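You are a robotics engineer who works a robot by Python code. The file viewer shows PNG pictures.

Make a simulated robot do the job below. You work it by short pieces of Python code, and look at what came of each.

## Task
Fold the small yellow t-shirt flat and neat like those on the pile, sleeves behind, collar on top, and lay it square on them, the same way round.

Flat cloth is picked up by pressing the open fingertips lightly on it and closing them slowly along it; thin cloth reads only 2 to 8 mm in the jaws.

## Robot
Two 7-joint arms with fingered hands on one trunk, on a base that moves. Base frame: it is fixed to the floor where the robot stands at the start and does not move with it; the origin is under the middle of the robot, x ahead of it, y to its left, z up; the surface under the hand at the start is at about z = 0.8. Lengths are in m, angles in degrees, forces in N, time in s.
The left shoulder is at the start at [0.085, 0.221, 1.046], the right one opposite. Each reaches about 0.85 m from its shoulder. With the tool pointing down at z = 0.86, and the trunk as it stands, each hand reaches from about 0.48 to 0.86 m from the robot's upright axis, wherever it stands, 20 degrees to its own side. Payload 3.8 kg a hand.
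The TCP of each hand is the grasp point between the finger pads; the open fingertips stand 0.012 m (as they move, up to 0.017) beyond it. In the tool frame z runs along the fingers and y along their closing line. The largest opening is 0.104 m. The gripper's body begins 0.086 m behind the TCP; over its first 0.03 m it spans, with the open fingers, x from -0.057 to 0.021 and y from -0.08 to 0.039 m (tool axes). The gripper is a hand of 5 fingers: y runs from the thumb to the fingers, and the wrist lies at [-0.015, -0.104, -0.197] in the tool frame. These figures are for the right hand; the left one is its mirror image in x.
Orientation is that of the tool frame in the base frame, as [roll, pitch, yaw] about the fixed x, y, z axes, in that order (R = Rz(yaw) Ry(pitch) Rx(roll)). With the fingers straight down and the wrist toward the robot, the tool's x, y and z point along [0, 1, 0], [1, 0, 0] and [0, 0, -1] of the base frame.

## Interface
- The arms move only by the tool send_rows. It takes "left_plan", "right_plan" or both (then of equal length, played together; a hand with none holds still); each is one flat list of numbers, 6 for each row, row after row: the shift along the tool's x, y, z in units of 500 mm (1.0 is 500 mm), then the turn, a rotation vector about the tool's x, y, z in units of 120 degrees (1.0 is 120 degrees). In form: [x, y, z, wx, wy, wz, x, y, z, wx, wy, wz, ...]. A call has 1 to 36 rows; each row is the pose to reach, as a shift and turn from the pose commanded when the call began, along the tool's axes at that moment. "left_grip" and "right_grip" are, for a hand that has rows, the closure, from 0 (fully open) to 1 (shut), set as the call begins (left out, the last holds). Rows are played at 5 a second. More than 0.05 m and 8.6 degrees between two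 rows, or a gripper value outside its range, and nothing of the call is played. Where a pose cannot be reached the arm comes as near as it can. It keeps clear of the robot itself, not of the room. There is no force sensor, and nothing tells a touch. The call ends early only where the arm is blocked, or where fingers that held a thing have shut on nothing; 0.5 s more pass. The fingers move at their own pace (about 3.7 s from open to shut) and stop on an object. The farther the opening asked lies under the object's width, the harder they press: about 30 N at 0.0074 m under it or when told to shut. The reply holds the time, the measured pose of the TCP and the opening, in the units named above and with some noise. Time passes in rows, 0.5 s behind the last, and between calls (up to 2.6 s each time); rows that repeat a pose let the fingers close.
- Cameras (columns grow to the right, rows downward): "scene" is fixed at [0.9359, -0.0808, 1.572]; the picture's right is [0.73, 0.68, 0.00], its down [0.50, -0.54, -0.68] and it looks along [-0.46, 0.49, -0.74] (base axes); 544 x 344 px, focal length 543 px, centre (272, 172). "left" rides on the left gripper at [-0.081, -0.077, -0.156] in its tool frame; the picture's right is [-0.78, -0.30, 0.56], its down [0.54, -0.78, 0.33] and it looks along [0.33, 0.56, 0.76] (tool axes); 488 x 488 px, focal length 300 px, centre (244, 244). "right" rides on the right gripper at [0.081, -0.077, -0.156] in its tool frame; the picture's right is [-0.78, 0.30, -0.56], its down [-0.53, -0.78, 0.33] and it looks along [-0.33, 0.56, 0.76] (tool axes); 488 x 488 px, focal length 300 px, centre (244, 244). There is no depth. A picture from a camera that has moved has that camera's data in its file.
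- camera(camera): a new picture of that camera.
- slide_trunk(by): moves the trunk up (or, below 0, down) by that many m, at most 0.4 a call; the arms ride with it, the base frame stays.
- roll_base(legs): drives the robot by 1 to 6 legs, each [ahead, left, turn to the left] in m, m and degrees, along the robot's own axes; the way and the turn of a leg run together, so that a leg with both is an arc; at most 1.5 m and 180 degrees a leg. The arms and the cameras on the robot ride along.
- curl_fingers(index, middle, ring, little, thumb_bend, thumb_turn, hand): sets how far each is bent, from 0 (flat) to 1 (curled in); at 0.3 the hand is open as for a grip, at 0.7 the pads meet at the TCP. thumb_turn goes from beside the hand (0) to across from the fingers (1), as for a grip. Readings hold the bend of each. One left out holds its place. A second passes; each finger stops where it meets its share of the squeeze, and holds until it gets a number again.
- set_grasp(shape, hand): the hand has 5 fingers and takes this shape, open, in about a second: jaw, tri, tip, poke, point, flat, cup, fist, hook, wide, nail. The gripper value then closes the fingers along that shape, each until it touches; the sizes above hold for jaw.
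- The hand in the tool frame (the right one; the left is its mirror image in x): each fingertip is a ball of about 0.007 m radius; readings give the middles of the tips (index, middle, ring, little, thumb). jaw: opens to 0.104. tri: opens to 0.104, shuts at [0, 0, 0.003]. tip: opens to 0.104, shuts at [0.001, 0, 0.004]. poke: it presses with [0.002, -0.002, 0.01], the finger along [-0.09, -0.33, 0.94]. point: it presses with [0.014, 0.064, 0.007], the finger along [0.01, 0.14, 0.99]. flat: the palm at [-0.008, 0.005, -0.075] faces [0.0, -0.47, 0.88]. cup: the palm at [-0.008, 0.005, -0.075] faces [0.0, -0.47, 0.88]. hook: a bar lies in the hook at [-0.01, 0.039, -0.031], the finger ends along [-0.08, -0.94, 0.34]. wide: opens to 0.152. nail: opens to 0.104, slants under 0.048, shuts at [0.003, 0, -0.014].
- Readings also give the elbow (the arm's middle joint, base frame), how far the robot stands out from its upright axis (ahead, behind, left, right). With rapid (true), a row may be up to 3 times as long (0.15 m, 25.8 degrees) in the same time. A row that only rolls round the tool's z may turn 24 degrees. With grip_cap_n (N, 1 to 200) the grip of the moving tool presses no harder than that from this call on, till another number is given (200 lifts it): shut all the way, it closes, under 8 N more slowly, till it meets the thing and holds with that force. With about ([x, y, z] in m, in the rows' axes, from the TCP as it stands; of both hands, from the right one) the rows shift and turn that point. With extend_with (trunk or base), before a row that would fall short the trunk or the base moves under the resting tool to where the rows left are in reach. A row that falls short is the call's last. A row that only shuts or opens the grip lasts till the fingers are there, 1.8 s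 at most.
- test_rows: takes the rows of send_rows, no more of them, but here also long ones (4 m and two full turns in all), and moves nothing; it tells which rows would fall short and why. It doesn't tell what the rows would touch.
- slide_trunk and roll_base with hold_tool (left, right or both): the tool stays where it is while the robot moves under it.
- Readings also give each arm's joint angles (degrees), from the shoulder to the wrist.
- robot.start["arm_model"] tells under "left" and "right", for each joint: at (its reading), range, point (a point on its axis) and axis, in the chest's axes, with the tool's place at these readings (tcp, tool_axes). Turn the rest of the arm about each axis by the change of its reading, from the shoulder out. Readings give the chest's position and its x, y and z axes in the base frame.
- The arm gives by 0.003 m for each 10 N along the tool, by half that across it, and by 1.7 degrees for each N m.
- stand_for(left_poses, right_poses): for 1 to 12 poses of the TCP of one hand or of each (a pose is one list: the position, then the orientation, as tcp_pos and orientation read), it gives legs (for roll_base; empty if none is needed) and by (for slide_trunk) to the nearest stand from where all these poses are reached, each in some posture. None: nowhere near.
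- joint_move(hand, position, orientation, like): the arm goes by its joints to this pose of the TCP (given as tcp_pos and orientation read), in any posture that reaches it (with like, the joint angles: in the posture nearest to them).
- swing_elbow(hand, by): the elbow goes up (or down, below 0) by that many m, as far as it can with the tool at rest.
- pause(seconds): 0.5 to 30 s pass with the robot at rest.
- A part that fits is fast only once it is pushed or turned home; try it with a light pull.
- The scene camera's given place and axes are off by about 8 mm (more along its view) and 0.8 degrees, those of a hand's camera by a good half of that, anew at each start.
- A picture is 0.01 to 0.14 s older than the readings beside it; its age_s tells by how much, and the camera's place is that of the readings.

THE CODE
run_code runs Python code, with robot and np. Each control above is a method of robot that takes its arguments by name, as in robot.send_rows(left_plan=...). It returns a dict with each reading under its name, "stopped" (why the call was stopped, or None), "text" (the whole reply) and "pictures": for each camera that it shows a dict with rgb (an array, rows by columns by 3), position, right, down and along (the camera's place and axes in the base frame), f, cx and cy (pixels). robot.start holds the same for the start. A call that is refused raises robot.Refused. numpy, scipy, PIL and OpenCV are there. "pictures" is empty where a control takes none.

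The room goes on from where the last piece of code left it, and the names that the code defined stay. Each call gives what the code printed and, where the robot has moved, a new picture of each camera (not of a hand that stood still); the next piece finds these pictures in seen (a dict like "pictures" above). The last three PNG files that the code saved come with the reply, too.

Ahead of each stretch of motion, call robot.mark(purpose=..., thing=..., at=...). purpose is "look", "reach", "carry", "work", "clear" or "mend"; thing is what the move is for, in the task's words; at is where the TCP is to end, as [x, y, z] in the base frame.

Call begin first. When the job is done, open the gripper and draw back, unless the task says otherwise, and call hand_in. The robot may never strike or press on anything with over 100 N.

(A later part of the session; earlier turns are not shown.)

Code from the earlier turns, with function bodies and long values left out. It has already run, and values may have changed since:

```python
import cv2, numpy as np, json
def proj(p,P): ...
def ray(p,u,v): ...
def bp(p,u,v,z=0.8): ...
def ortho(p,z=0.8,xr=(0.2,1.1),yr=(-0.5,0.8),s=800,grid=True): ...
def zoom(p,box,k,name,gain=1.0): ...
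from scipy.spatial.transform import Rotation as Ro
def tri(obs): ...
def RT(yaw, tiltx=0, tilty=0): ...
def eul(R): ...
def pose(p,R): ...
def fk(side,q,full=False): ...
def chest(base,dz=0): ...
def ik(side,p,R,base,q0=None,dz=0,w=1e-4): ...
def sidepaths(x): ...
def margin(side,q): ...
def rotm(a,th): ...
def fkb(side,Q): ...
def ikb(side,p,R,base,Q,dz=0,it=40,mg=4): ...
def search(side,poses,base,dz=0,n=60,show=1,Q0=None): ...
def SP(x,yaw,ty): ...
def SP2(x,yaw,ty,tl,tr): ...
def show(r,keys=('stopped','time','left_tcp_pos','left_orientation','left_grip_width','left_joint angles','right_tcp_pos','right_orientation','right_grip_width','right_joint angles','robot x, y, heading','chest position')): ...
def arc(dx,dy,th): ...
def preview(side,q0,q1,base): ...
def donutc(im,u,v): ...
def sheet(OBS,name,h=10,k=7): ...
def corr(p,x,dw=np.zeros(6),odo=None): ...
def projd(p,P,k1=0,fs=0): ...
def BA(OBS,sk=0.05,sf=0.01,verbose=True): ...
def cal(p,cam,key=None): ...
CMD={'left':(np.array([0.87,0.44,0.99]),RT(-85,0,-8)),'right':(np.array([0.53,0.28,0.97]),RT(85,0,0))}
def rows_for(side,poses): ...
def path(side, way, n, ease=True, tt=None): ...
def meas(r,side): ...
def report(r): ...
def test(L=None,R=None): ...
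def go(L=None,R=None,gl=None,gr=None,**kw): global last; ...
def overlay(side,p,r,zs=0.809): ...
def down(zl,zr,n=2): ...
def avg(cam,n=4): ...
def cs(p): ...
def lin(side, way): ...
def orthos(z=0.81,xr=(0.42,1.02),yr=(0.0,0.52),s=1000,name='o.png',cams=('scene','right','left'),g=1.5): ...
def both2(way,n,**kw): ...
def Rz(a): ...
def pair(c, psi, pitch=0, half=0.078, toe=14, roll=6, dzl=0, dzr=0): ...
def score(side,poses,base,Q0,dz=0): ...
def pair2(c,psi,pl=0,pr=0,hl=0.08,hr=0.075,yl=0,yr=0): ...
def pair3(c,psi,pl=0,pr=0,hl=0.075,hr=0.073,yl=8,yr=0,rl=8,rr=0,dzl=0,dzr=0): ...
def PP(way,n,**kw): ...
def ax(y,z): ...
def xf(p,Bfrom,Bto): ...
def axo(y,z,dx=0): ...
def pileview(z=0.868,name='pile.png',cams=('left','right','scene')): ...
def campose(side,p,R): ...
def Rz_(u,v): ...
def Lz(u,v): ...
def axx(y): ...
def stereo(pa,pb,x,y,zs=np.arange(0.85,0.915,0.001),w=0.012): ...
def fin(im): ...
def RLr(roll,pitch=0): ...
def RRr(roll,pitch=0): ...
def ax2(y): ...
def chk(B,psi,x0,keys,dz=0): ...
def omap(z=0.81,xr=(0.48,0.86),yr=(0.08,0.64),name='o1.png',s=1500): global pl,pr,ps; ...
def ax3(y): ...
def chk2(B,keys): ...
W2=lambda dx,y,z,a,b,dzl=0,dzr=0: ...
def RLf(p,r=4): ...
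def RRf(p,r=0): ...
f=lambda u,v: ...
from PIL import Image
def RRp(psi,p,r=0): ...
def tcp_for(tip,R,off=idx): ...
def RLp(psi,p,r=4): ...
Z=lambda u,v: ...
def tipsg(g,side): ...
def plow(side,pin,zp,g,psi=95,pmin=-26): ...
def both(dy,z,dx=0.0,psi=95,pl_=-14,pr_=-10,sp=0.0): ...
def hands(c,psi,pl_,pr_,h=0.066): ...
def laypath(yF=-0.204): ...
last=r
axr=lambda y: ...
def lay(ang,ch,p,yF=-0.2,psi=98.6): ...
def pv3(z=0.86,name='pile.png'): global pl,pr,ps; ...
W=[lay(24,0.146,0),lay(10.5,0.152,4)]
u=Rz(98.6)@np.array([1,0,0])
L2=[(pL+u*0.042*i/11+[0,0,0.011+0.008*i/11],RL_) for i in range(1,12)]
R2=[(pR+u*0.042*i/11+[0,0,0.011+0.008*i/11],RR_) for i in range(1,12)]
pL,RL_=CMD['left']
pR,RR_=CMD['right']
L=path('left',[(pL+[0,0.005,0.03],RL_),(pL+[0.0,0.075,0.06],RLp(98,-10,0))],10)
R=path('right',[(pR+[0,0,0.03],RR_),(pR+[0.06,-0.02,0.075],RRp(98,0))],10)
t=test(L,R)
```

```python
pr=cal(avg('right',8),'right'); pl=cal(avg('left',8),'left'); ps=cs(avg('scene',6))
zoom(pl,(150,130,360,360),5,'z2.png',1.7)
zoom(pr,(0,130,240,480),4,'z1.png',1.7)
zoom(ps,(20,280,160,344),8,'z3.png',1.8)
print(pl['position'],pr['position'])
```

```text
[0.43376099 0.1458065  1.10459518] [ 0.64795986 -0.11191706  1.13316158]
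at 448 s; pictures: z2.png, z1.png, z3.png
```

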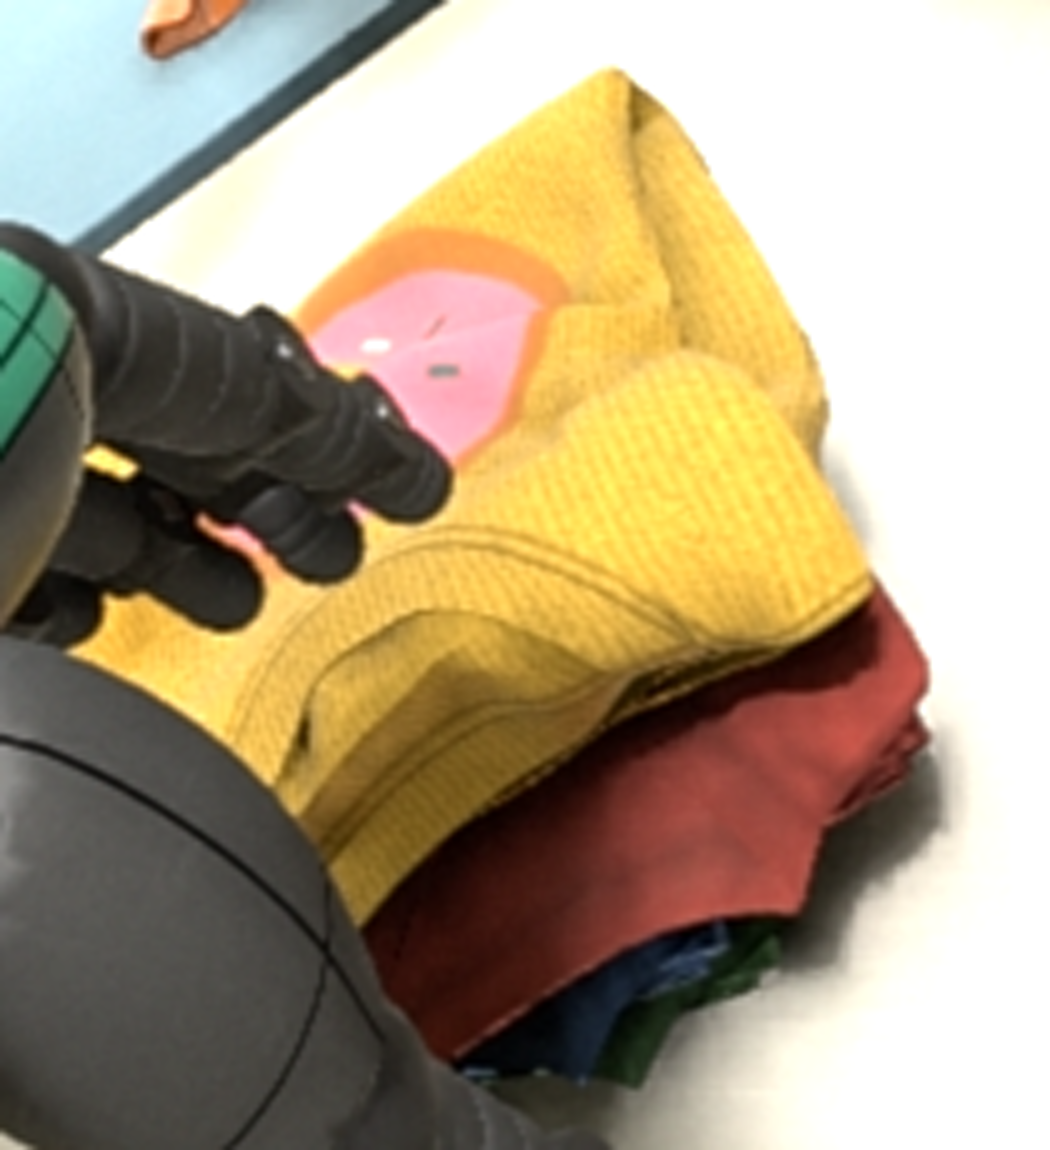

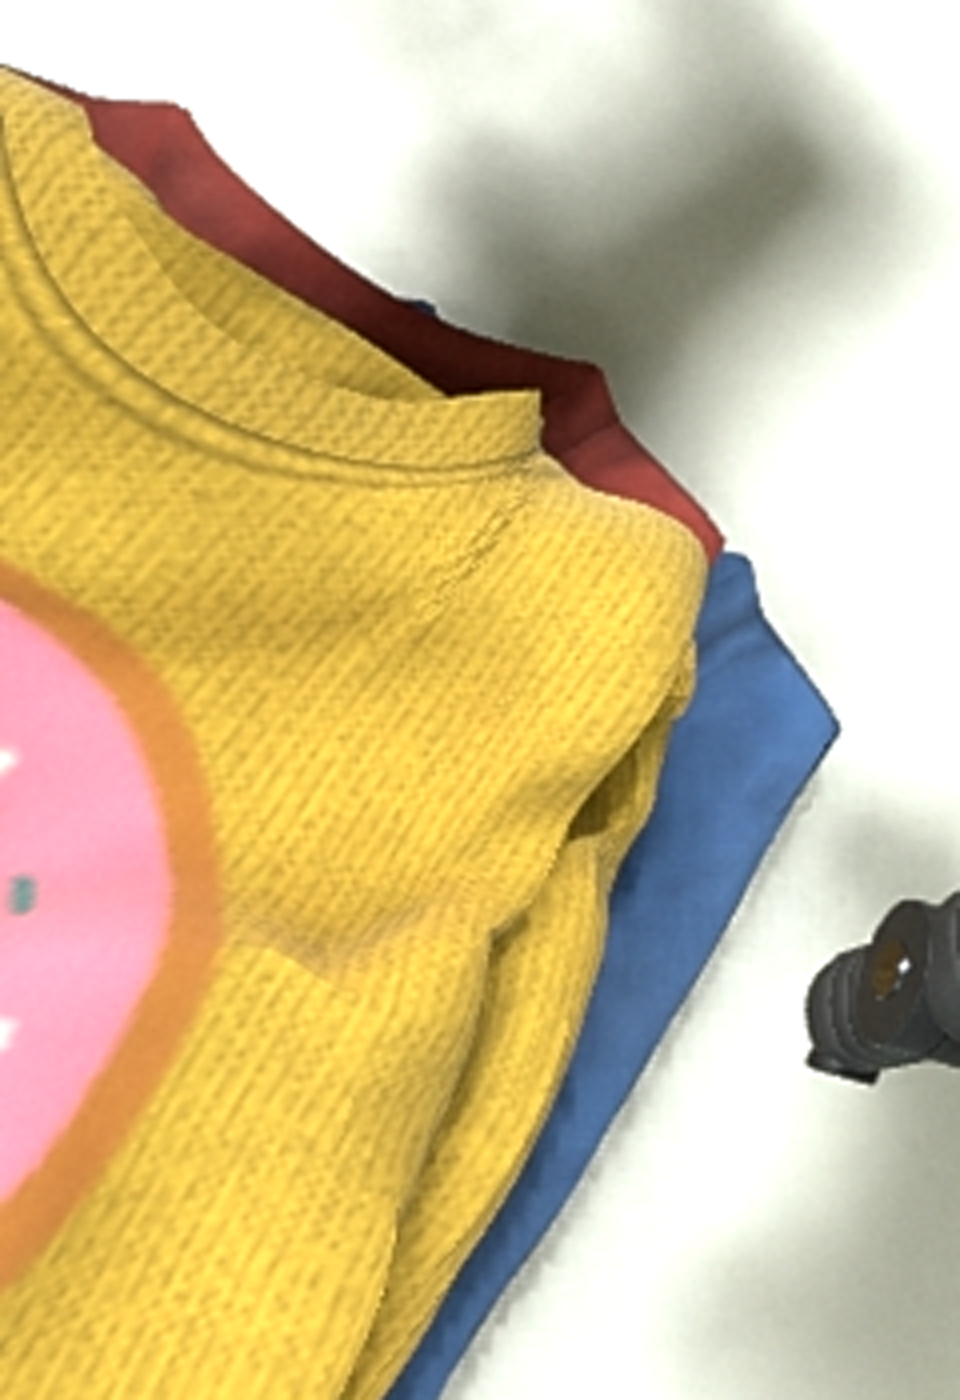

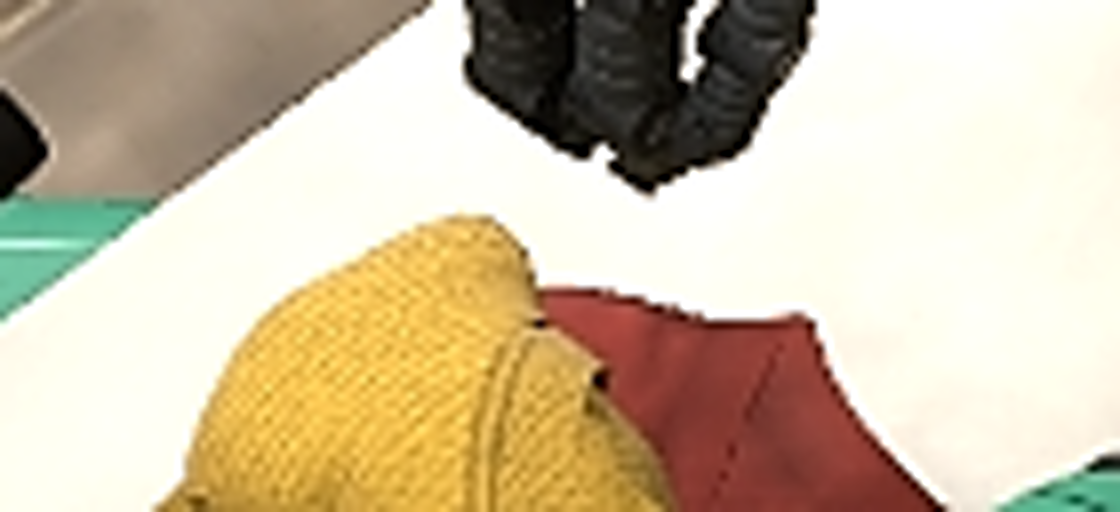

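```python
ZL=lambda u,v:(150+u/5,130+v/5); ZR=lambda u,v:(u/4,130+v/4); ZS=lambda u,v:(20+u/8,280+v/8)
print('near sh corner',tri([(pl,*ZL(872,590)),(ps,*ZS(480,216))]))
print('stitch end',tri([(pl,*ZL(692,645)),(ps,*ZS(528,332))]))
print('collar inner end',tri([(pl,*ZL(625,676)),(ps,*ZS(598,372)),(pr,*ZR(85,112))]))
print('red near tip',tri([(pl,*ZL(797,915)),(ps,*ZS(808,317)),(pr,*ZR(185,107))]))
print('red far tip',tri([(pl,*ZL(455,1060)),(pr,*ZR(600,368))]))
print('collar front mid stitch',tri([(pl,*ZL(330,600)),(pr,*ZR(190,410))]))
print('collar front mid stitch',tri([(pl,*ZL(385,550)),(pr,*ZR(140,360))]))
print('donut top',tri([(pl,*ZL(225,535)),(pr,*ZR(60,590))]))
print('blue tip',tri([(pl,*ZL(585,1085)),(pr,*ZR(425,303))]))
for nm,(u,v) in dict(fold_near=(615,70),lowedge=(825,410),backc=(500,810),backc2=(362,925),nearcrease=(680,350)).items():
    print(nm,[np.round(bp(pl,*ZL(u,v),z),3) for z in (0.86,0.875,0.89,0.905)])
```

```text
near sh corner (array([ 0.4915, -0.0051,  0.891 ]), [array([-1.3,  4.5]), array([-3. , -0.3])])
stitch end (array([ 0.5223, -0.01  ,  0.8963]), [array([-0.2,  0.7]), array([-0.5, -0. ])])
collar inner end (array([ 0.5395, -0.0074,  0.8962]), [array([-2.4,  4.4]), array([-0.4,  2. ]), array([-7.6, -5.2])])
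red near tip (array([0.5329, 0.0281, 0.8546]), [array([-1.5,  3.9]), array([-1.2,  2.4]), array([-3.3, -4.1])])
red far tip (array([0.629 , 0.0336, 0.8506]), [array([-11. ,  10.2]), array([-16.3,  -0.6])])
collar front mid stitch (array([ 0.5958, -0.0466,  0.9127]), [array([-2.3,  3.1]), array([-7.4, -0.5])])
collar front mid stitch (array([ 0.5824, -0.0475,  0.9143]), [array([-4.4,  6.3]), array([-15.1,  -1.8])])
donut top (array([ 0.6113, -0.0759,  0.9224]), [array([ 1.9, -3. ]), array([ 8.4, -0.2])])
blue tip (array([0.596 , 0.0352, 0.8327]), [array([-1.7,  2. ]), array([-2.9, -0.1])])
fold_near [array([ 0.523, -0.239,  0.86 ]), array([ 0.517, -0.215,  0.875]), array([ 0.512, -0.192,  0.89 ]), array([ 0.506, -0.168,  0.905])]
lowedge [array([ 0.495, -0.08 ,  0.86 ]), array([ 0.491, -0.066,  0.875]), array([ 0.488, -0.053,  0.89 ]), array([ 0.484, -0.039,  0.905])]
backc [array([ 0.59 , -0.019,  0.86 ]), array([ 0.58 , -0.009,  0.875]), array([0.571, 0.001, 0.89 ]), array([0.561, 0.011, 0.905])]
backc2 [array([ 0.63 , -0.006,  0.86 ]), array([0.618, 0.003, 0.875]), array([0.606, 0.012, 0.89 ]), array([0.594, 0.022, 0.905])]
nearcrease [array([ 0.524, -0.12 ,  0.86 ]), array([ 0.518, -0.104,  0.875]), array([ 0.513, -0.088,  0.89 ]), array([ 0.507, -0.071,  0.905])]
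at 448 s; pictures: none, as the robot has not moved
```

```python
L=path('left',[((0.555,0.11,0.94),RLp(104,-24,0)),((0.58,0.125,0.88),RLp(108,-40,0))],12)
t=test(L,None)
if 'every row' in t['text']:
    robot.mark(purpose='mend',thing='small yellow t-shirt (curled collar end)',at=[0.58,0.125,0.88])
    r=go(L,None)
    pl0=pl; pl=cal(avg('left',8),'left')
    zoom(pl,(150,40,470,360),4,'z2.png',1.8)
```

```text
every row is in reach
left fingertips at the last pose, as now bent (base frame): [[0.588, 0.08, 0.912], [0.604, 0.085, 0.912], [0.619, 0.092, 0.915], [0.631, 0.108, 0.928], [0.568, 0.162, 0.843]]
t 450.9 stopped None
  left cmd [0.58  0.125 0.88 ] err mm [ 0.7 -1.   0.2] rot [ 0.2  0.1 -0. ] w 0.0927 q [68, 70, -56, 89, 155, -69, -87]
     tips [[-0.0061, 0.0548, 0.0047], [0.0112, 0.0536, 0.0035], [0.0274, 0.0545, -0.0002], [0.0425, 0.0535, -0.0178], [0.0006, -0.0547, 0.0032]]
  right cmd [ 0.7172 -0.0192  0.9797] err mm [-0.5 -1.9  0.2] rot [-0.1  0.1  0.1] w 0.0918 q [113, 9, -76, 49, 111, -80, -44]
     tips [[0.0063, 0.0536, 0.0039], [-0.0114, 0.0538, 0.0036], [-0.0266, 0.0548, 0.0], [-0.0425, 0.0538, -0.017], [-0.0002, -0.0548, 0.0025]]
at 451 s; pictures: scene, left, z2.png
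```

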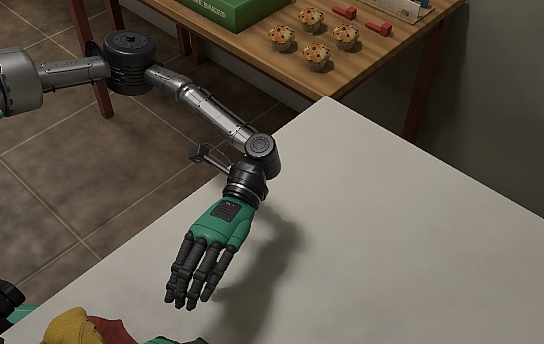

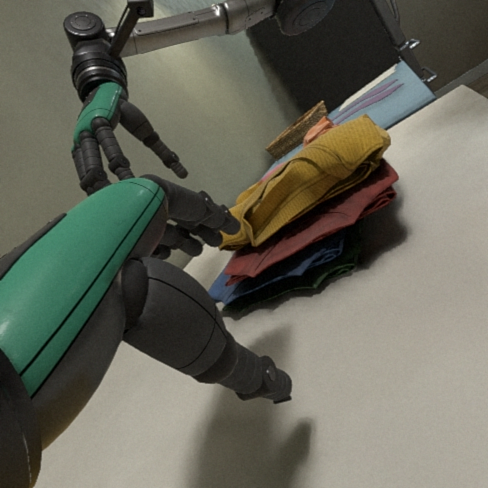

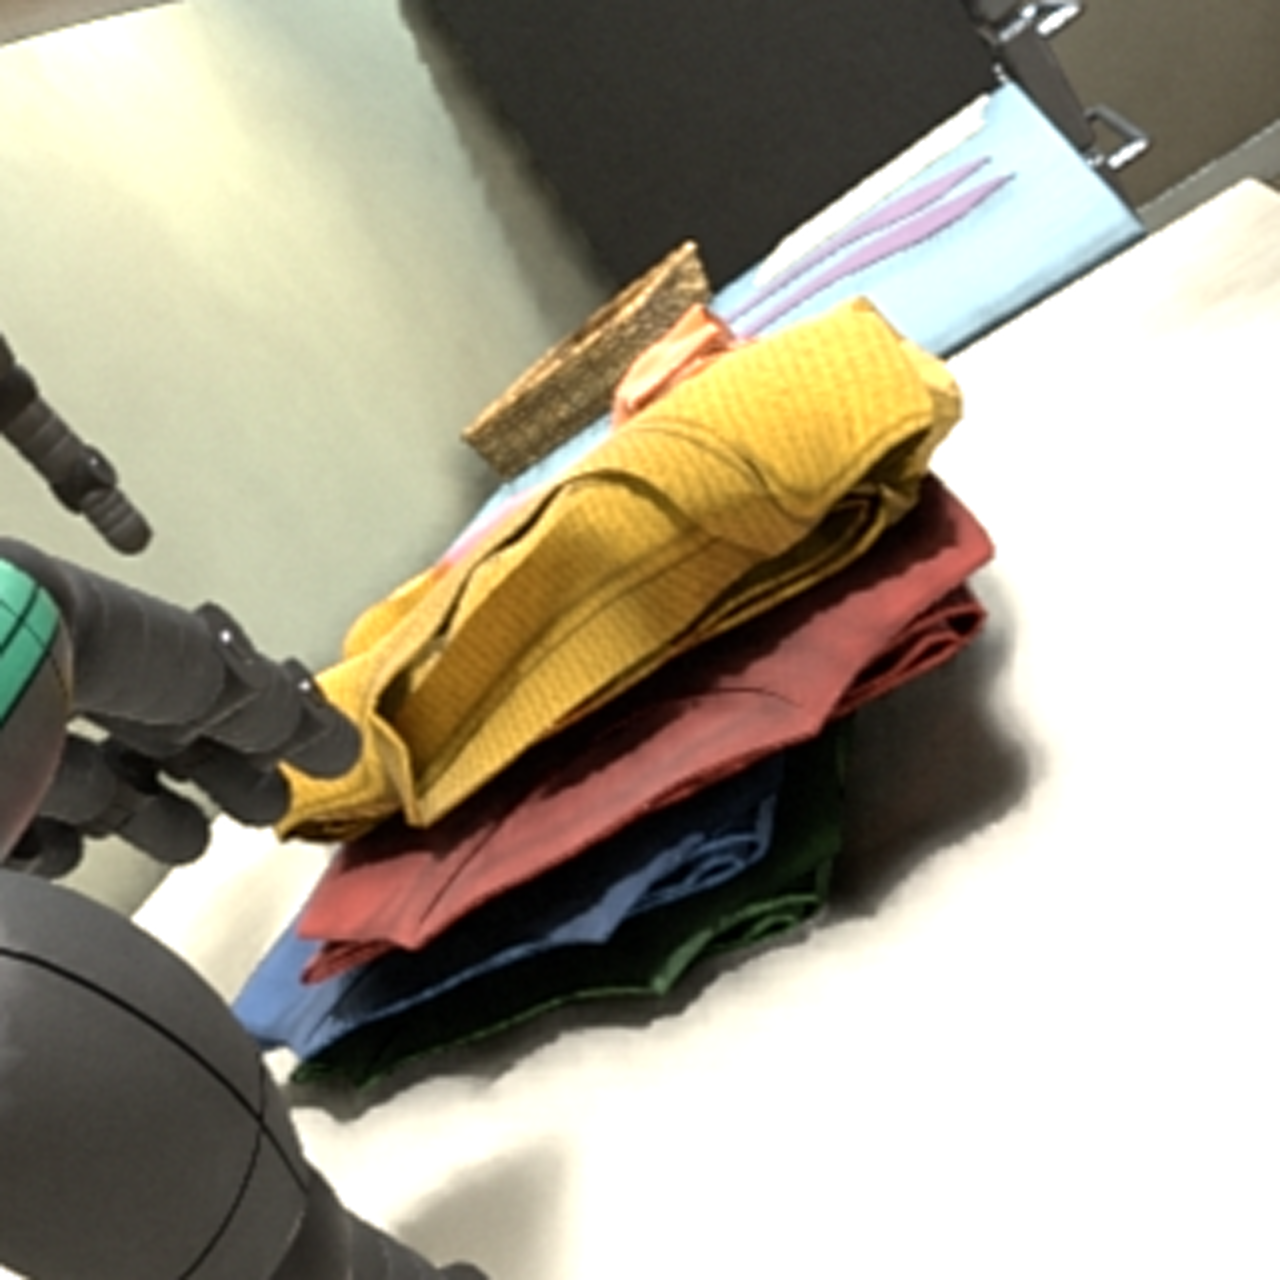

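```python
def virt(p,target,f=1500,size=(1300,700),gain=1.8):
    o=np.array(p['position']); a=np.array(target)-o; a/=np.linalg.norm(a); rt=np.cross(a,[0,0,1]); rt/=np.linalg.norm(rt); dn=np.cross(a,rt)
    uu,vv=np.meshgrid(np.arange(size[0])-size[0]/2,np.arange(size[1])-size[1]/2)
    D=a+uu[...,None]*rt/f+vv[...,None]*dn/f
    x=D@np.array(p['right']); y=D@np.array(p['down']); z=D@np.array(p['along'])
    im=cv2.remap(p['rgb'].astype(np.float32),(p['cx']+p['f']*x/z).astype(np.float32),(p['cy']+p['f']*y/z).astype(np.float32),cv2.INTER_CUBIC)
    q=dict(p); q.update(rgb=np.clip(im*gain,0,255).astype(np.uint8),right=rt,down=dn,along=a,f=f,cx=size[0]/2,cy=size[1]/2); return q
vq=virt(pl,(0.59,0.0,0.865)); Image.fromarray(vq['rgb']).save('v1.png')
Z2=lambda u,v:(150+u/4,40+v/4)
print('near sh corner',tri([(pl0,*ZL(872,590)),(pl,*Z2(930,425))]))
print('stitch end',tri([(pl0,*ZL(692,645)),(pl,*Z2(768,495))]))
print('red near tip',tri([(pl0,*ZL(797,915)),(pl,*Z2(818,730))]))
print('red far tip',tri([(pl0,*ZL(455,1060)),(pl,*Z2(413,948))]))
print('far collar tip',tri([(pr,*ZR(540,393)),(pl,*Z2(375,712))]))
print('neck front edge',tri([(pl0,*ZL(440,612)),(pl,*Z2(600,473))]))
print('blue near tip',tri([(pl0,*ZL(585,1085)),(pl,*Z2(603,943))]))
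print('green near tip',tri([(pl0,*ZL(638,1085)),(pl,*Z2(662,993))]))
print('blue far corner',tri([(pr,*ZR(840,728)),(pl,*Z2(232,1012))]))
print('blue far tip',tri([(pr,*ZR(745,555)),(pl,*Z2(300,1062))]))
print('red near corner',tri([(pl0,*ZL(928,680)),(pl,*Z2(993,553))]))
print('green near corner',tri([(pl0,*ZL(778,955)),(pl,*Z2(820,912))]))
for nm,(u,v) in dict(hem1=(850,560),hem2=(700,640),hem3=(915,500),crest=(865,298),crest2=(700,372)).items():
    print(nm,[np.round(bp(pl,*Z2(u,v),z),3) for z in (0.858,0.865,0.875,0.9,0.91,0.92)])
```

```text
near sh corner (array([ 0.4904, -0.0117,  0.8871]), [array([-0.1,  0.1]), array([ 0.2, -0.1])])
stitch end (array([ 0.5239, -0.0143,  0.8915]), [array([ 0.1, -0. ]), array([-0.1,  0. ])])
red near tip (array([0.5306, 0.0245, 0.8537]), [array([ 0.3, -0.1]), array([-0.3,  0.1])])
red far tip (array([0.6282, 0.0309, 0.8481]), [array([-9.,  8.]), array([12. , -4.6])])
far collar tip (array([0.6335, 0.0013, 0.9003]), [array([-5.3, -0.5]), array([-3.6,  1.7])])
neck front edge (array([ 0.5599, -0.0293,  0.9149]), [array([ 3.1, -1.5]), array([-3.4,  1. ])])
blue near tip (array([0.5952, 0.0334, 0.8316]), [array([-0.7,  0.4]), array([ 0.9, -0.2])])
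green near tip (array([0.5938, 0.0287, 0.8109]), [array([-0.6,  0.3]), array([ 0.8, -0.2])])
blue far corner (array([0.7451, 0.0073, 0.8441]), [array([-3.7,  0.6]), array([-3. ,  0.7])])
blue far tip (array([0.7011, 0.0362, 0.8336]), [array([-1.8,  0.2]), array([-1.6,  0.5])])
red near corner (array([ 0.4925, -0.0081,  0.8587]), [array([ 0.2, -0.1]), array([-0.3,  0.1])])
green near corner (array([0.5579, 0.0083, 0.8045]), [array([-1.1,  0.6]), array([ 1.5, -0.4])])
hem1 [array([ 0.526, -0.054,  0.858]), array([ 0.521, -0.031,  0.865]), array([0.513, 0.003, 0.875]), array([0.493, 0.086, 0.9  ]), array([0.486, 0.119, 0.91 ]), array([0.478, 0.152, 0.92 ])]
hem2 [array([ 0.57 , -0.056,  0.858]), array([ 0.561, -0.032,  0.865]), array([0.548, 0.001, 0.875]), array([0.517, 0.085, 0.9  ]), array([0.504, 0.118, 0.91 ]), array([0.492, 0.152, 0.92 ])]
hem3 [array([ 0.51 , -0.073,  0.858]), array([ 0.506, -0.048,  0.865]), array([ 0.5  , -0.013,  0.875]), array([0.485, 0.076, 0.9  ]), array([0.479, 0.111, 0.91 ]), array([0.472, 0.146, 0.92 ])]
crest [array([ 0.545, -0.445,  0.858]), array([ 0.538, -0.392,  0.865]), array([ 0.528, -0.316,  0.875]), array([ 0.504, -0.126,  0.9  ]), array([ 0.494, -0.05 ,  0.91 ]), array([0.484, 0.026, 0.92 ])]
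crest2 [array([ 0.672, -0.608,  0.858]), array([ 0.656, -0.542,  0.865]), array([ 0.632, -0.449,  0.875]), array([ 0.572, -0.214,  0.9  ]), array([ 0.549, -0.121,  0.91 ]), array([ 0.525, -0.027,  0.92 ])]
at 451 s; pictures: v1.png
```

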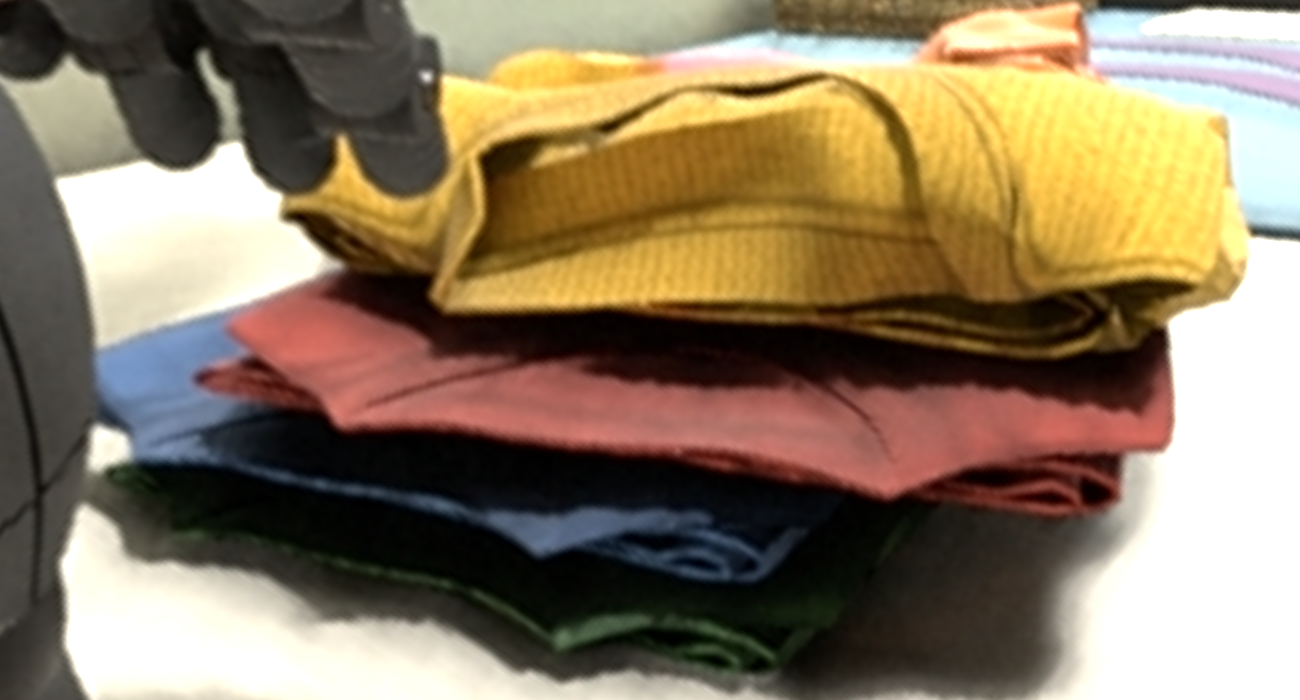

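```python
print([ (j['range']) for j in robot.start['arm_model']['left']['joints']] if 'joints' in robot.start['arm_model']['left'] else robot.start['arm_model']['left'])
def two_posts(a_t,b_t,A,B,lean):
    # tool points a_t,b_t -> on line A->B (a at A); tool z leans by 'lean' deg toward +x about that line
    e1=np.array(b_t)-a_t; e1/=np.linalg.norm(e1); z=np.array([0,0,1.]); e2=z-e1*(z@e1); e2/=np.linalg.norm(e2); e3=np.cross(e1,e2)
    f1=np.array(B,float)-A; f1/=np.linalg.norm(f1); dn=np.array([0,0,-1.]); d=dn-f1*(dn@f1); d/=np.linalg.norm(d); h=np.cross(f1,d); h*=np.sign(h[0])
    f2=d*np.cos(np.radians(lean))+h*np.sin(np.radians(lean)); f3=np.cross(f1,f2)
    R=np.c_[f1,f2,f3]@np.c_[e1,e2,e3].T
    return np.array(A,float)-R@a_t,R
tL=np.array(last['left_fingertips']); tR=np.array(last['right_fingertips'])
near0=lambda y:0.505+(0.008-y)*0.1256; far0=lambda y:0.705+(0.027-y)*0.1045
def postL(dx0,dx1,dz=0,lean=28):
    return two_posts(tL[4],tL[3],np.array([near0(-0.035)-0.008+dx0,-0.035,0.846+dz]),(near0(-0.15)-0.007+dx1,-0.15,0.852+dz),lean)
def postR(dx0,dx1,dz=0,lean=-13):
    return two_posts(tR[0],tR[4],np.array([far0(-0.03)+0.007+dx0,-0.03,0.8165+dz]),(far0(-0.14)+0.008+dx1,-0.14,0.8145+dz),lean)
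for lean in (15,28):
    Lw=[postL(-0.04,-0.035,0.06,lean),postL(-0.035,-0.03,0,lean),postL(0,0,0,lean)]; Rw=[postR(0.06,0.05,0.08),postR(0.058,0.047),postR(0,0)]
    print(Lw[-1][0],Ro.from_matrix(Lw[-1][1]).as_euler('xyz',degrees=True),Lw[-1][1][:,2]); print((Lw[-1][1]@tL.T).T+Lw[-1][0]); print((Rw[-1][1]@tR.T).T+Rw[-1][0])
    t=test(Lw,Rw)
```

```text
{'at': [-30.37, 80.91, 91.05, 113.97, 92.7, -98.45, 15.13], 'range': [[-66.0, 170.0], [-23.0, 147.0], [-147.0, 147.0], [2.0, 144.0], [-164.0, 164.0], [-115.0, 115.0], [-172.0, 172.0]], 'point': [[0.0397, 0.152, 0.0002], [0.0397, 0.221, 0.0002], [0.0327, 0.3075, -0.0117], [0.0306, 0.514, -0.0141], [0.084, 0.5156, 0.081], [0.1897, 0.4583, 0.2688], [0.2329, 0.4581, 0.2349]], 'axis': [[0.0, -1.0, -0.0001], [0.8629, 0.0001, -0.5053], [0.0799, -0.9875, 0.1362], [0.872, 0.003, -0.4896], [-0.4738, 0.2569, -0.8423], [-0.1642, -0.9655, -0.2021], [-0.7862, 0.0043, 0.6179]], 'slides': [False, False, False, False, False, False, False], 'tcp': [0.3411, 0.4424, 0.105], 'tool_axes': [[0.0031, 1.0, -0.0031], [0.9667, -0.0021, 0.256], [0.256, -0.0038, -0.9667]]}
[ 0.49126225 -0.08800248  0.83767173] [-167.86050732  -11.38167793  -12.99425717] [ 0.23527548  0.16152625 -0.9584126 ]
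[[ 0.47671067 -0.13861272  0.82066599]
 [ 0.49316909 -0.14146569  0.82547753]
 [ 0.50761186 -0.14650007  0.83203508]
 [ 0.51807438 -0.15170951  0.85208919]
 [ 0.5024008  -0.035       0.846     ]]
[[ 0.7179565  -0.03        0.8165    ]
 [ 0.73522801 -0.02883994  0.8127893 ]
 [ 0.75077563 -0.02703311  0.81287201]
 [ 0.77014859 -0.027251    0.82581229]
 [ 0.73021207 -0.13789218  0.81453832]]
right hand would fall short: row 1 (row 1: the arm is stretched; short by 0.009 m and 1.0 degrees; another posture of the arm reaches the last pose; with extend_with the robot looks for a place from which the rows are in reach)
left fingertips at the last pose, as now bent (base frame): [[0.477, -0.139, 0.822], [0.493, -0.143, 0.825], [0.507, -0.147, 0.832], [0.519, -0.154, 0.851], [0.502, -0.036, 0.846]]
right fingertips at the last pose, as now bent (base frame): [[0.718, -0.031, 0.817], [0.735, -0.03, 0.813], [0.751, -0.028, 0.813], [0.771, -0.029, 0.826], [0.73, -0.139, 0.815]]
[ 0.49418996 -0.08780675  0.83388723] [-162.98346243  -23.50625335  -13.79107651] [ 0.44015481  0.19329506 -0.87686986]
[[ 0.4845467  -0.13797982  0.81262668]
 [ 0.49956306 -0.14084578  0.82090105]
 [ 0.51225875 -0.14596313  0.8303653 ]
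 [ 0.51807438 -0.15170951  0.85208919]
 [ 0.5024008  -0.035       0.846     ]]
[[ 0.7179565  -0.03        0.8165    ]
 [ 0.73522801 -0.02883994  0.8127893 ]
 [ 0.75077563 -0.02703311  0.81287201]
 [ 0.77014859 -0.027251    0.82581229]
 [ 0.73021207 -0.13789218  0.81453832]]
right hand would fall short: row 1 (row 1: the arm is stretched; short by 0.011 m and 1.0 degrees; another posture of the arm reaches the last pose; with extend_with the robot looks for a place from which the rows are in reach)
left fingertips at the last pose, as now bent (base frame): [[0.484, -0.139, 0.814], [0.499, -0.143, 0.82], [0.512, -0.147, 0.83], [0.519, -0.154, 0.852], [0.502, -0.036, 0.846]]
right fingertips at the last pose, as now bent (base frame): [[0.718, -0.031, 0.817], [0.735, -0.03, 0.813], [0.751, -0.028, 0.813], [0.771, -0.029, 0.826], [0.73, -0.139, 0.815]]
at 451 s; pictures: scene
```

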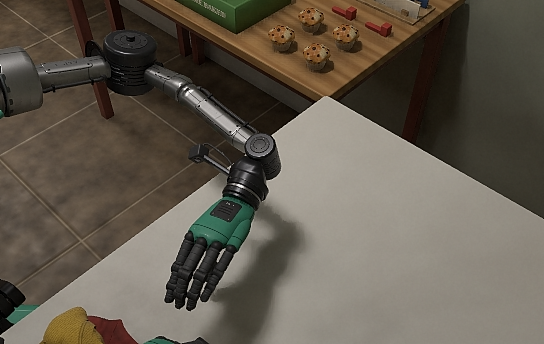

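```python
Lw=[((0.505,0.10,0.925),RLp(100,-24,0)),((0.435,0.0,0.925),postL(-0.05,-0.045,0.06,14)[1]),postL(-0.045,-0.042,0.045,26),postL(-0.032,-0.032,0.001,28)]
Rw=[((0.765,-0.07,0.95),postR(0.06,0.05,0.08,0)[1]),postR(0.062,0.052,0.06,-5),postR(0.058,0.047,0.001,-12)]
L=path('left',Lw,22); R=path('right',Rw,22)
t=test(L,R)
if 'every row' in t['text']:
    robot.mark(purpose='mend',thing='the pile (square the shirts I shifted)',at=[float(v) for v in R[-1][0]])
    r=go(L,R); pv3(0.85)
```

```text
every row is in reach
left fingertips at the last pose, as now bent (base frame): [[0.452, -0.139, 0.815], [0.468, -0.143, 0.821], [0.48, -0.147, 0.831], [0.487, -0.154, 0.853], [0.47, -0.036, 0.847]]
right fingertips at the last pose, as now bent (base frame): [[0.776, -0.031, 0.818], [0.793, -0.031, 0.814], [0.809, -0.031, 0.815], [0.828, -0.034, 0.828], [0.777, -0.14, 0.816]]
t 455.7 stopped None
  left cmd [ 0.4622 -0.0878  0.8349] err mm [ 0.1 -1.3 -0.1] rot [-0.1  0.2 -0.1] w 0.0927 q [85, 51, -72, 143, 73, -73, -30]
     tips [[-0.0061, 0.0548, 0.0047], [0.0112, 0.0536, 0.0035], [0.0274, 0.0545, -0.0002], [0.0425, 0.0535, -0.0178], [0.0006, -0.0547, 0.0032]]
  right cmd [ 0.7804 -0.0839  0.819 ] err mm [-0.1 -1.5  0.5] rot [ 0.  -0.2  0.1] w 0.0918 q [99, 3, -74, 19, 112, -79, -60]
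     tips [[0.0063, 0.0536, 0.0039], [-0.0114, 0.0538, 0.0036], [-0.0266, 0.0548, 0.0], [-0.0425, 0.0538, -0.017], [-0.0002, -0.0548, 0.0025]]
at 456 s; pictures: scene, right, left, pile.png, z2.png, z1.png
```

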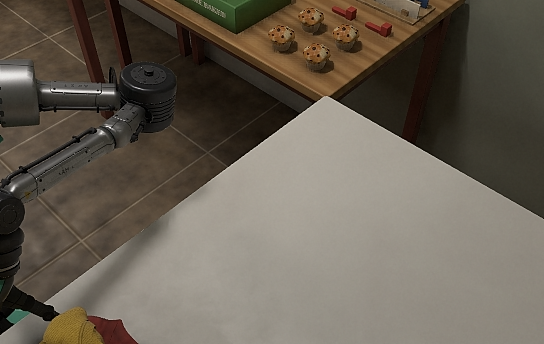

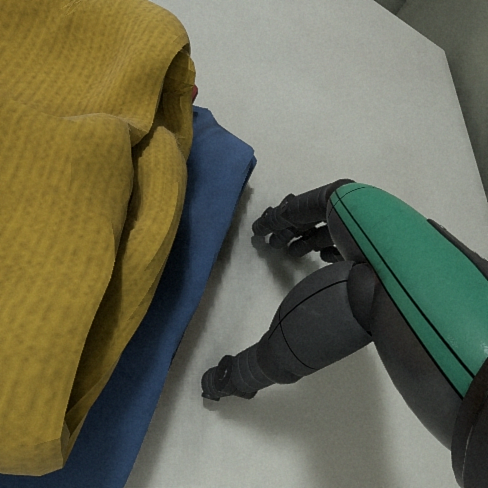

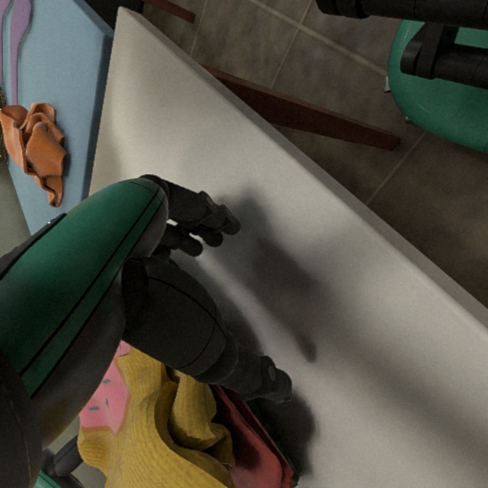

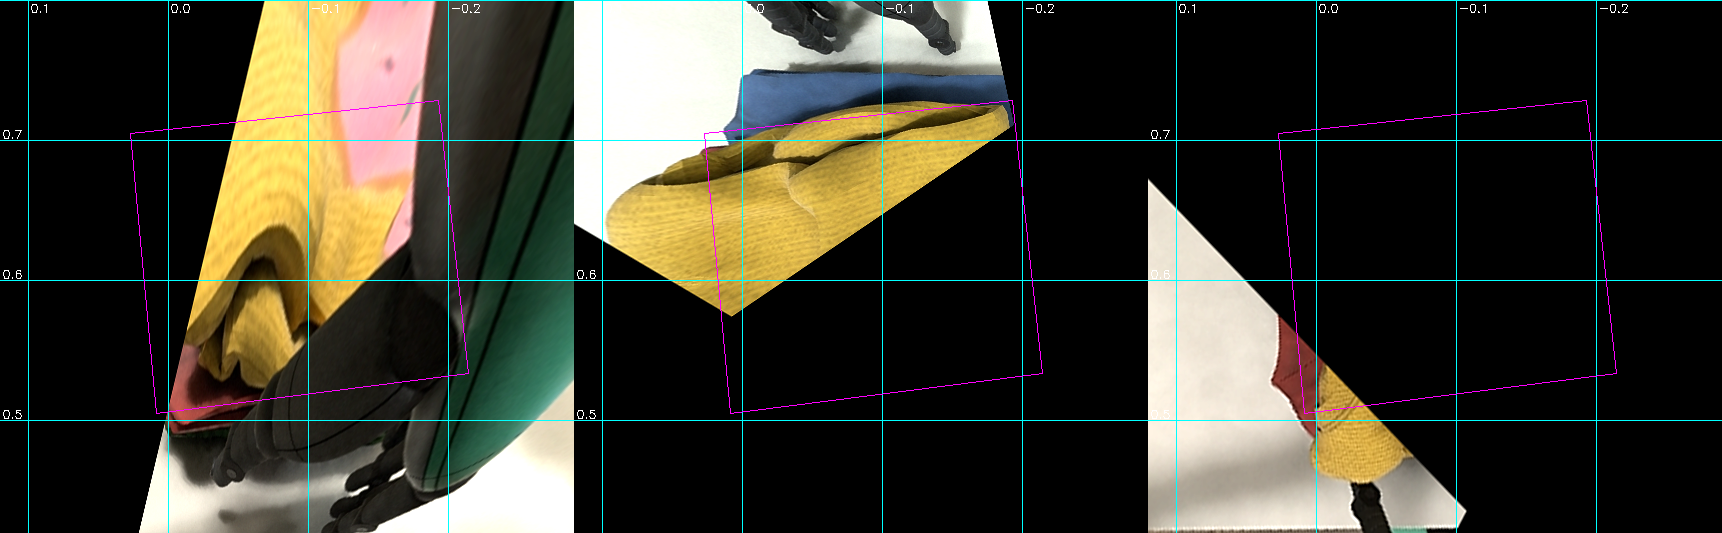

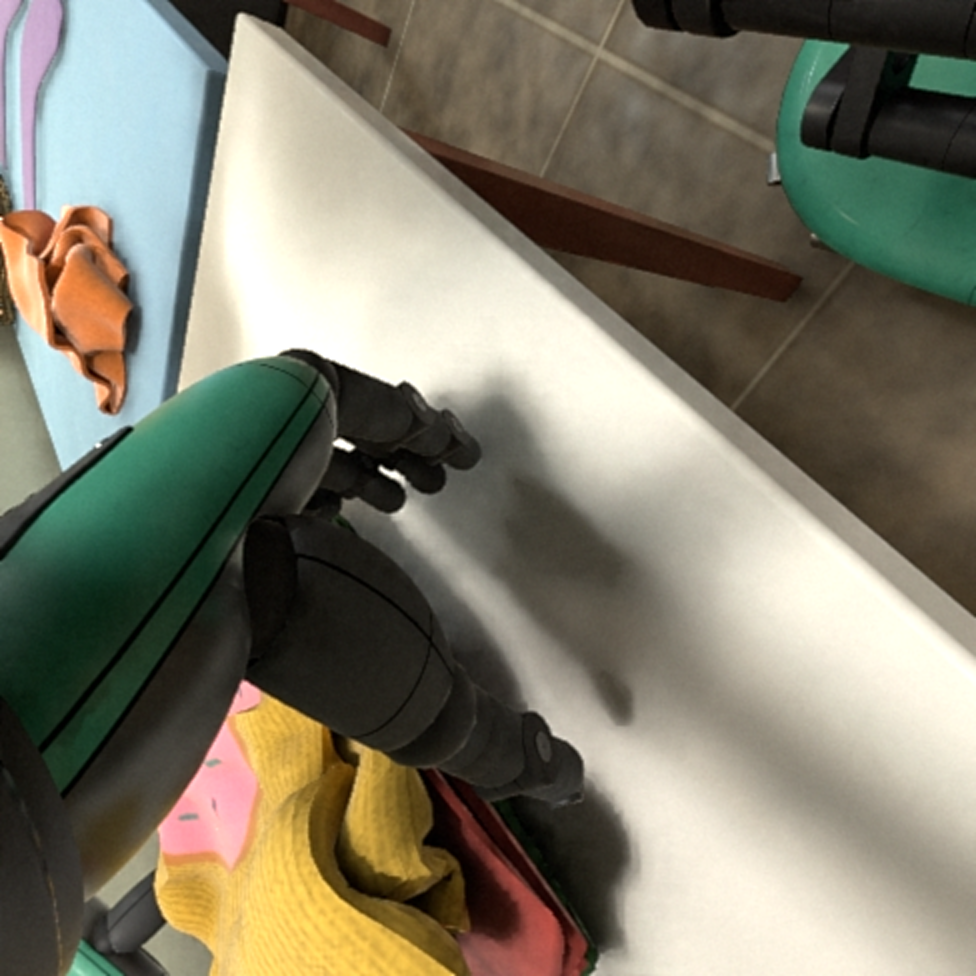

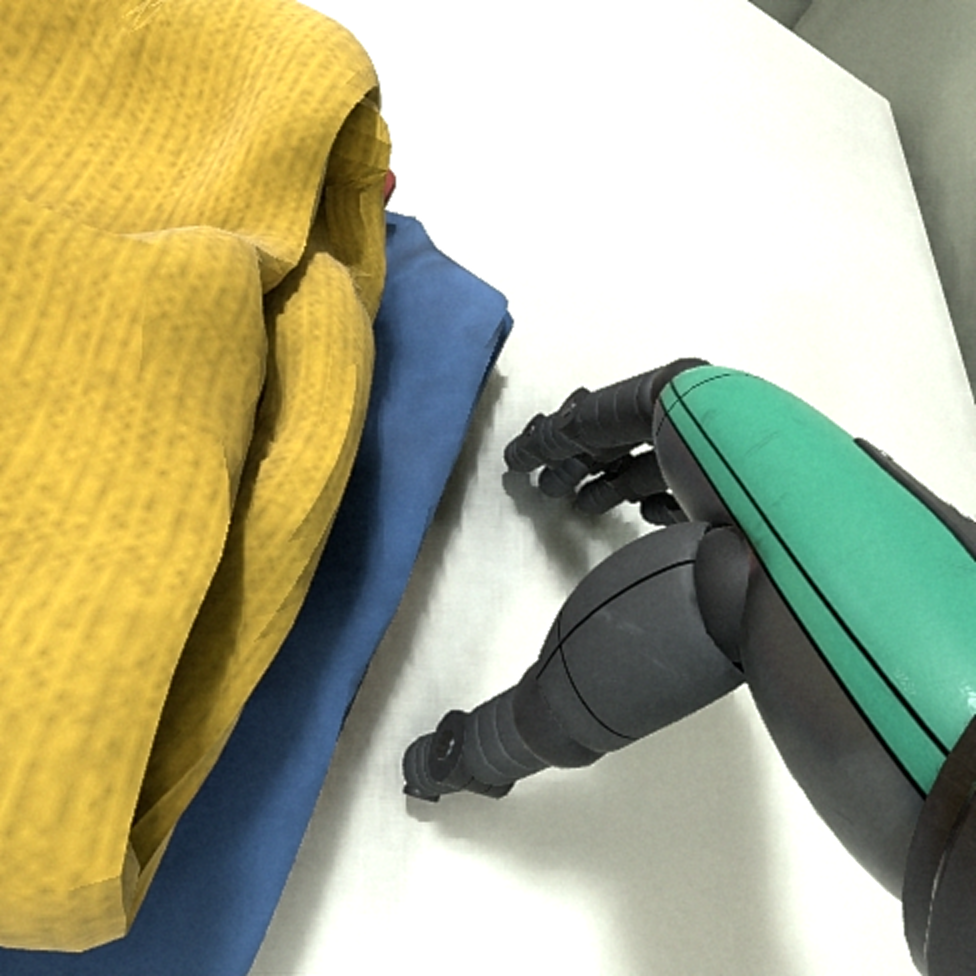

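```python
n=14
L=[postL(-0.032+0.029*s,-0.032+0.029*s,0.001,28) for s in np.arange(1,n+1)/n]
R=[postR(0.058-0.050*s,0.047-0.040*s,0.001,-12) for s in np.arange(1,n+1)/n]
t=test(L,R)
if 'every row' in t['text']:
    r=go(L,R); pv3(0.85)
```

```text
every row is in reach
left fingertips at the last pose, as now bent (base frame): [[0.481, -0.139, 0.815], [0.497, -0.143, 0.821], [0.509, -0.147, 0.831], [0.516, -0.154, 0.853], [0.499, -0.036, 0.847]]
right fingertips at the last pose, as now bent (base frame): [[0.726, -0.031, 0.818], [0.743, -0.03, 0.814], [0.759, -0.028, 0.815], [0.779, -0.03, 0.828], [0.737, -0.139, 0.816]]
t 459.6 stopped None
  left cmd [ 0.4912 -0.0878  0.8349] err mm [ 0.3 -1.9  0.5] rot [-0.1  0.2 -0.2] w 0.093 q [87, 49, -73, 137, 75, -72, -34]
     tips [[-0.0061, 0.0548, 0.0047], [0.0112, 0.0536, 0.0035], [0.0274, 0.0545, -0.0002], [0.0431, 0.053, -0.0176], [0.0, -0.0539, 0.0029]]
  right cmd [ 0.7352 -0.0833  0.819 ] err mm [ 0.4 -1.3  0.7] rot [-0.1 -0.2  0.1] w 0.0913 q [96, 16, -78, 48, 113, -75, -50]
     tips [[0.0063, 0.0536, 0.0039], [-0.0114, 0.0538, 0.0036], [-0.0266, 0.0548, 0.0], [-0.0425, 0.0538, -0.017], [0.0006, -0.0541, 0.0026]]
at 460 s; pictures: scene, right, left, pile.png, z2.png, z1.png
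```

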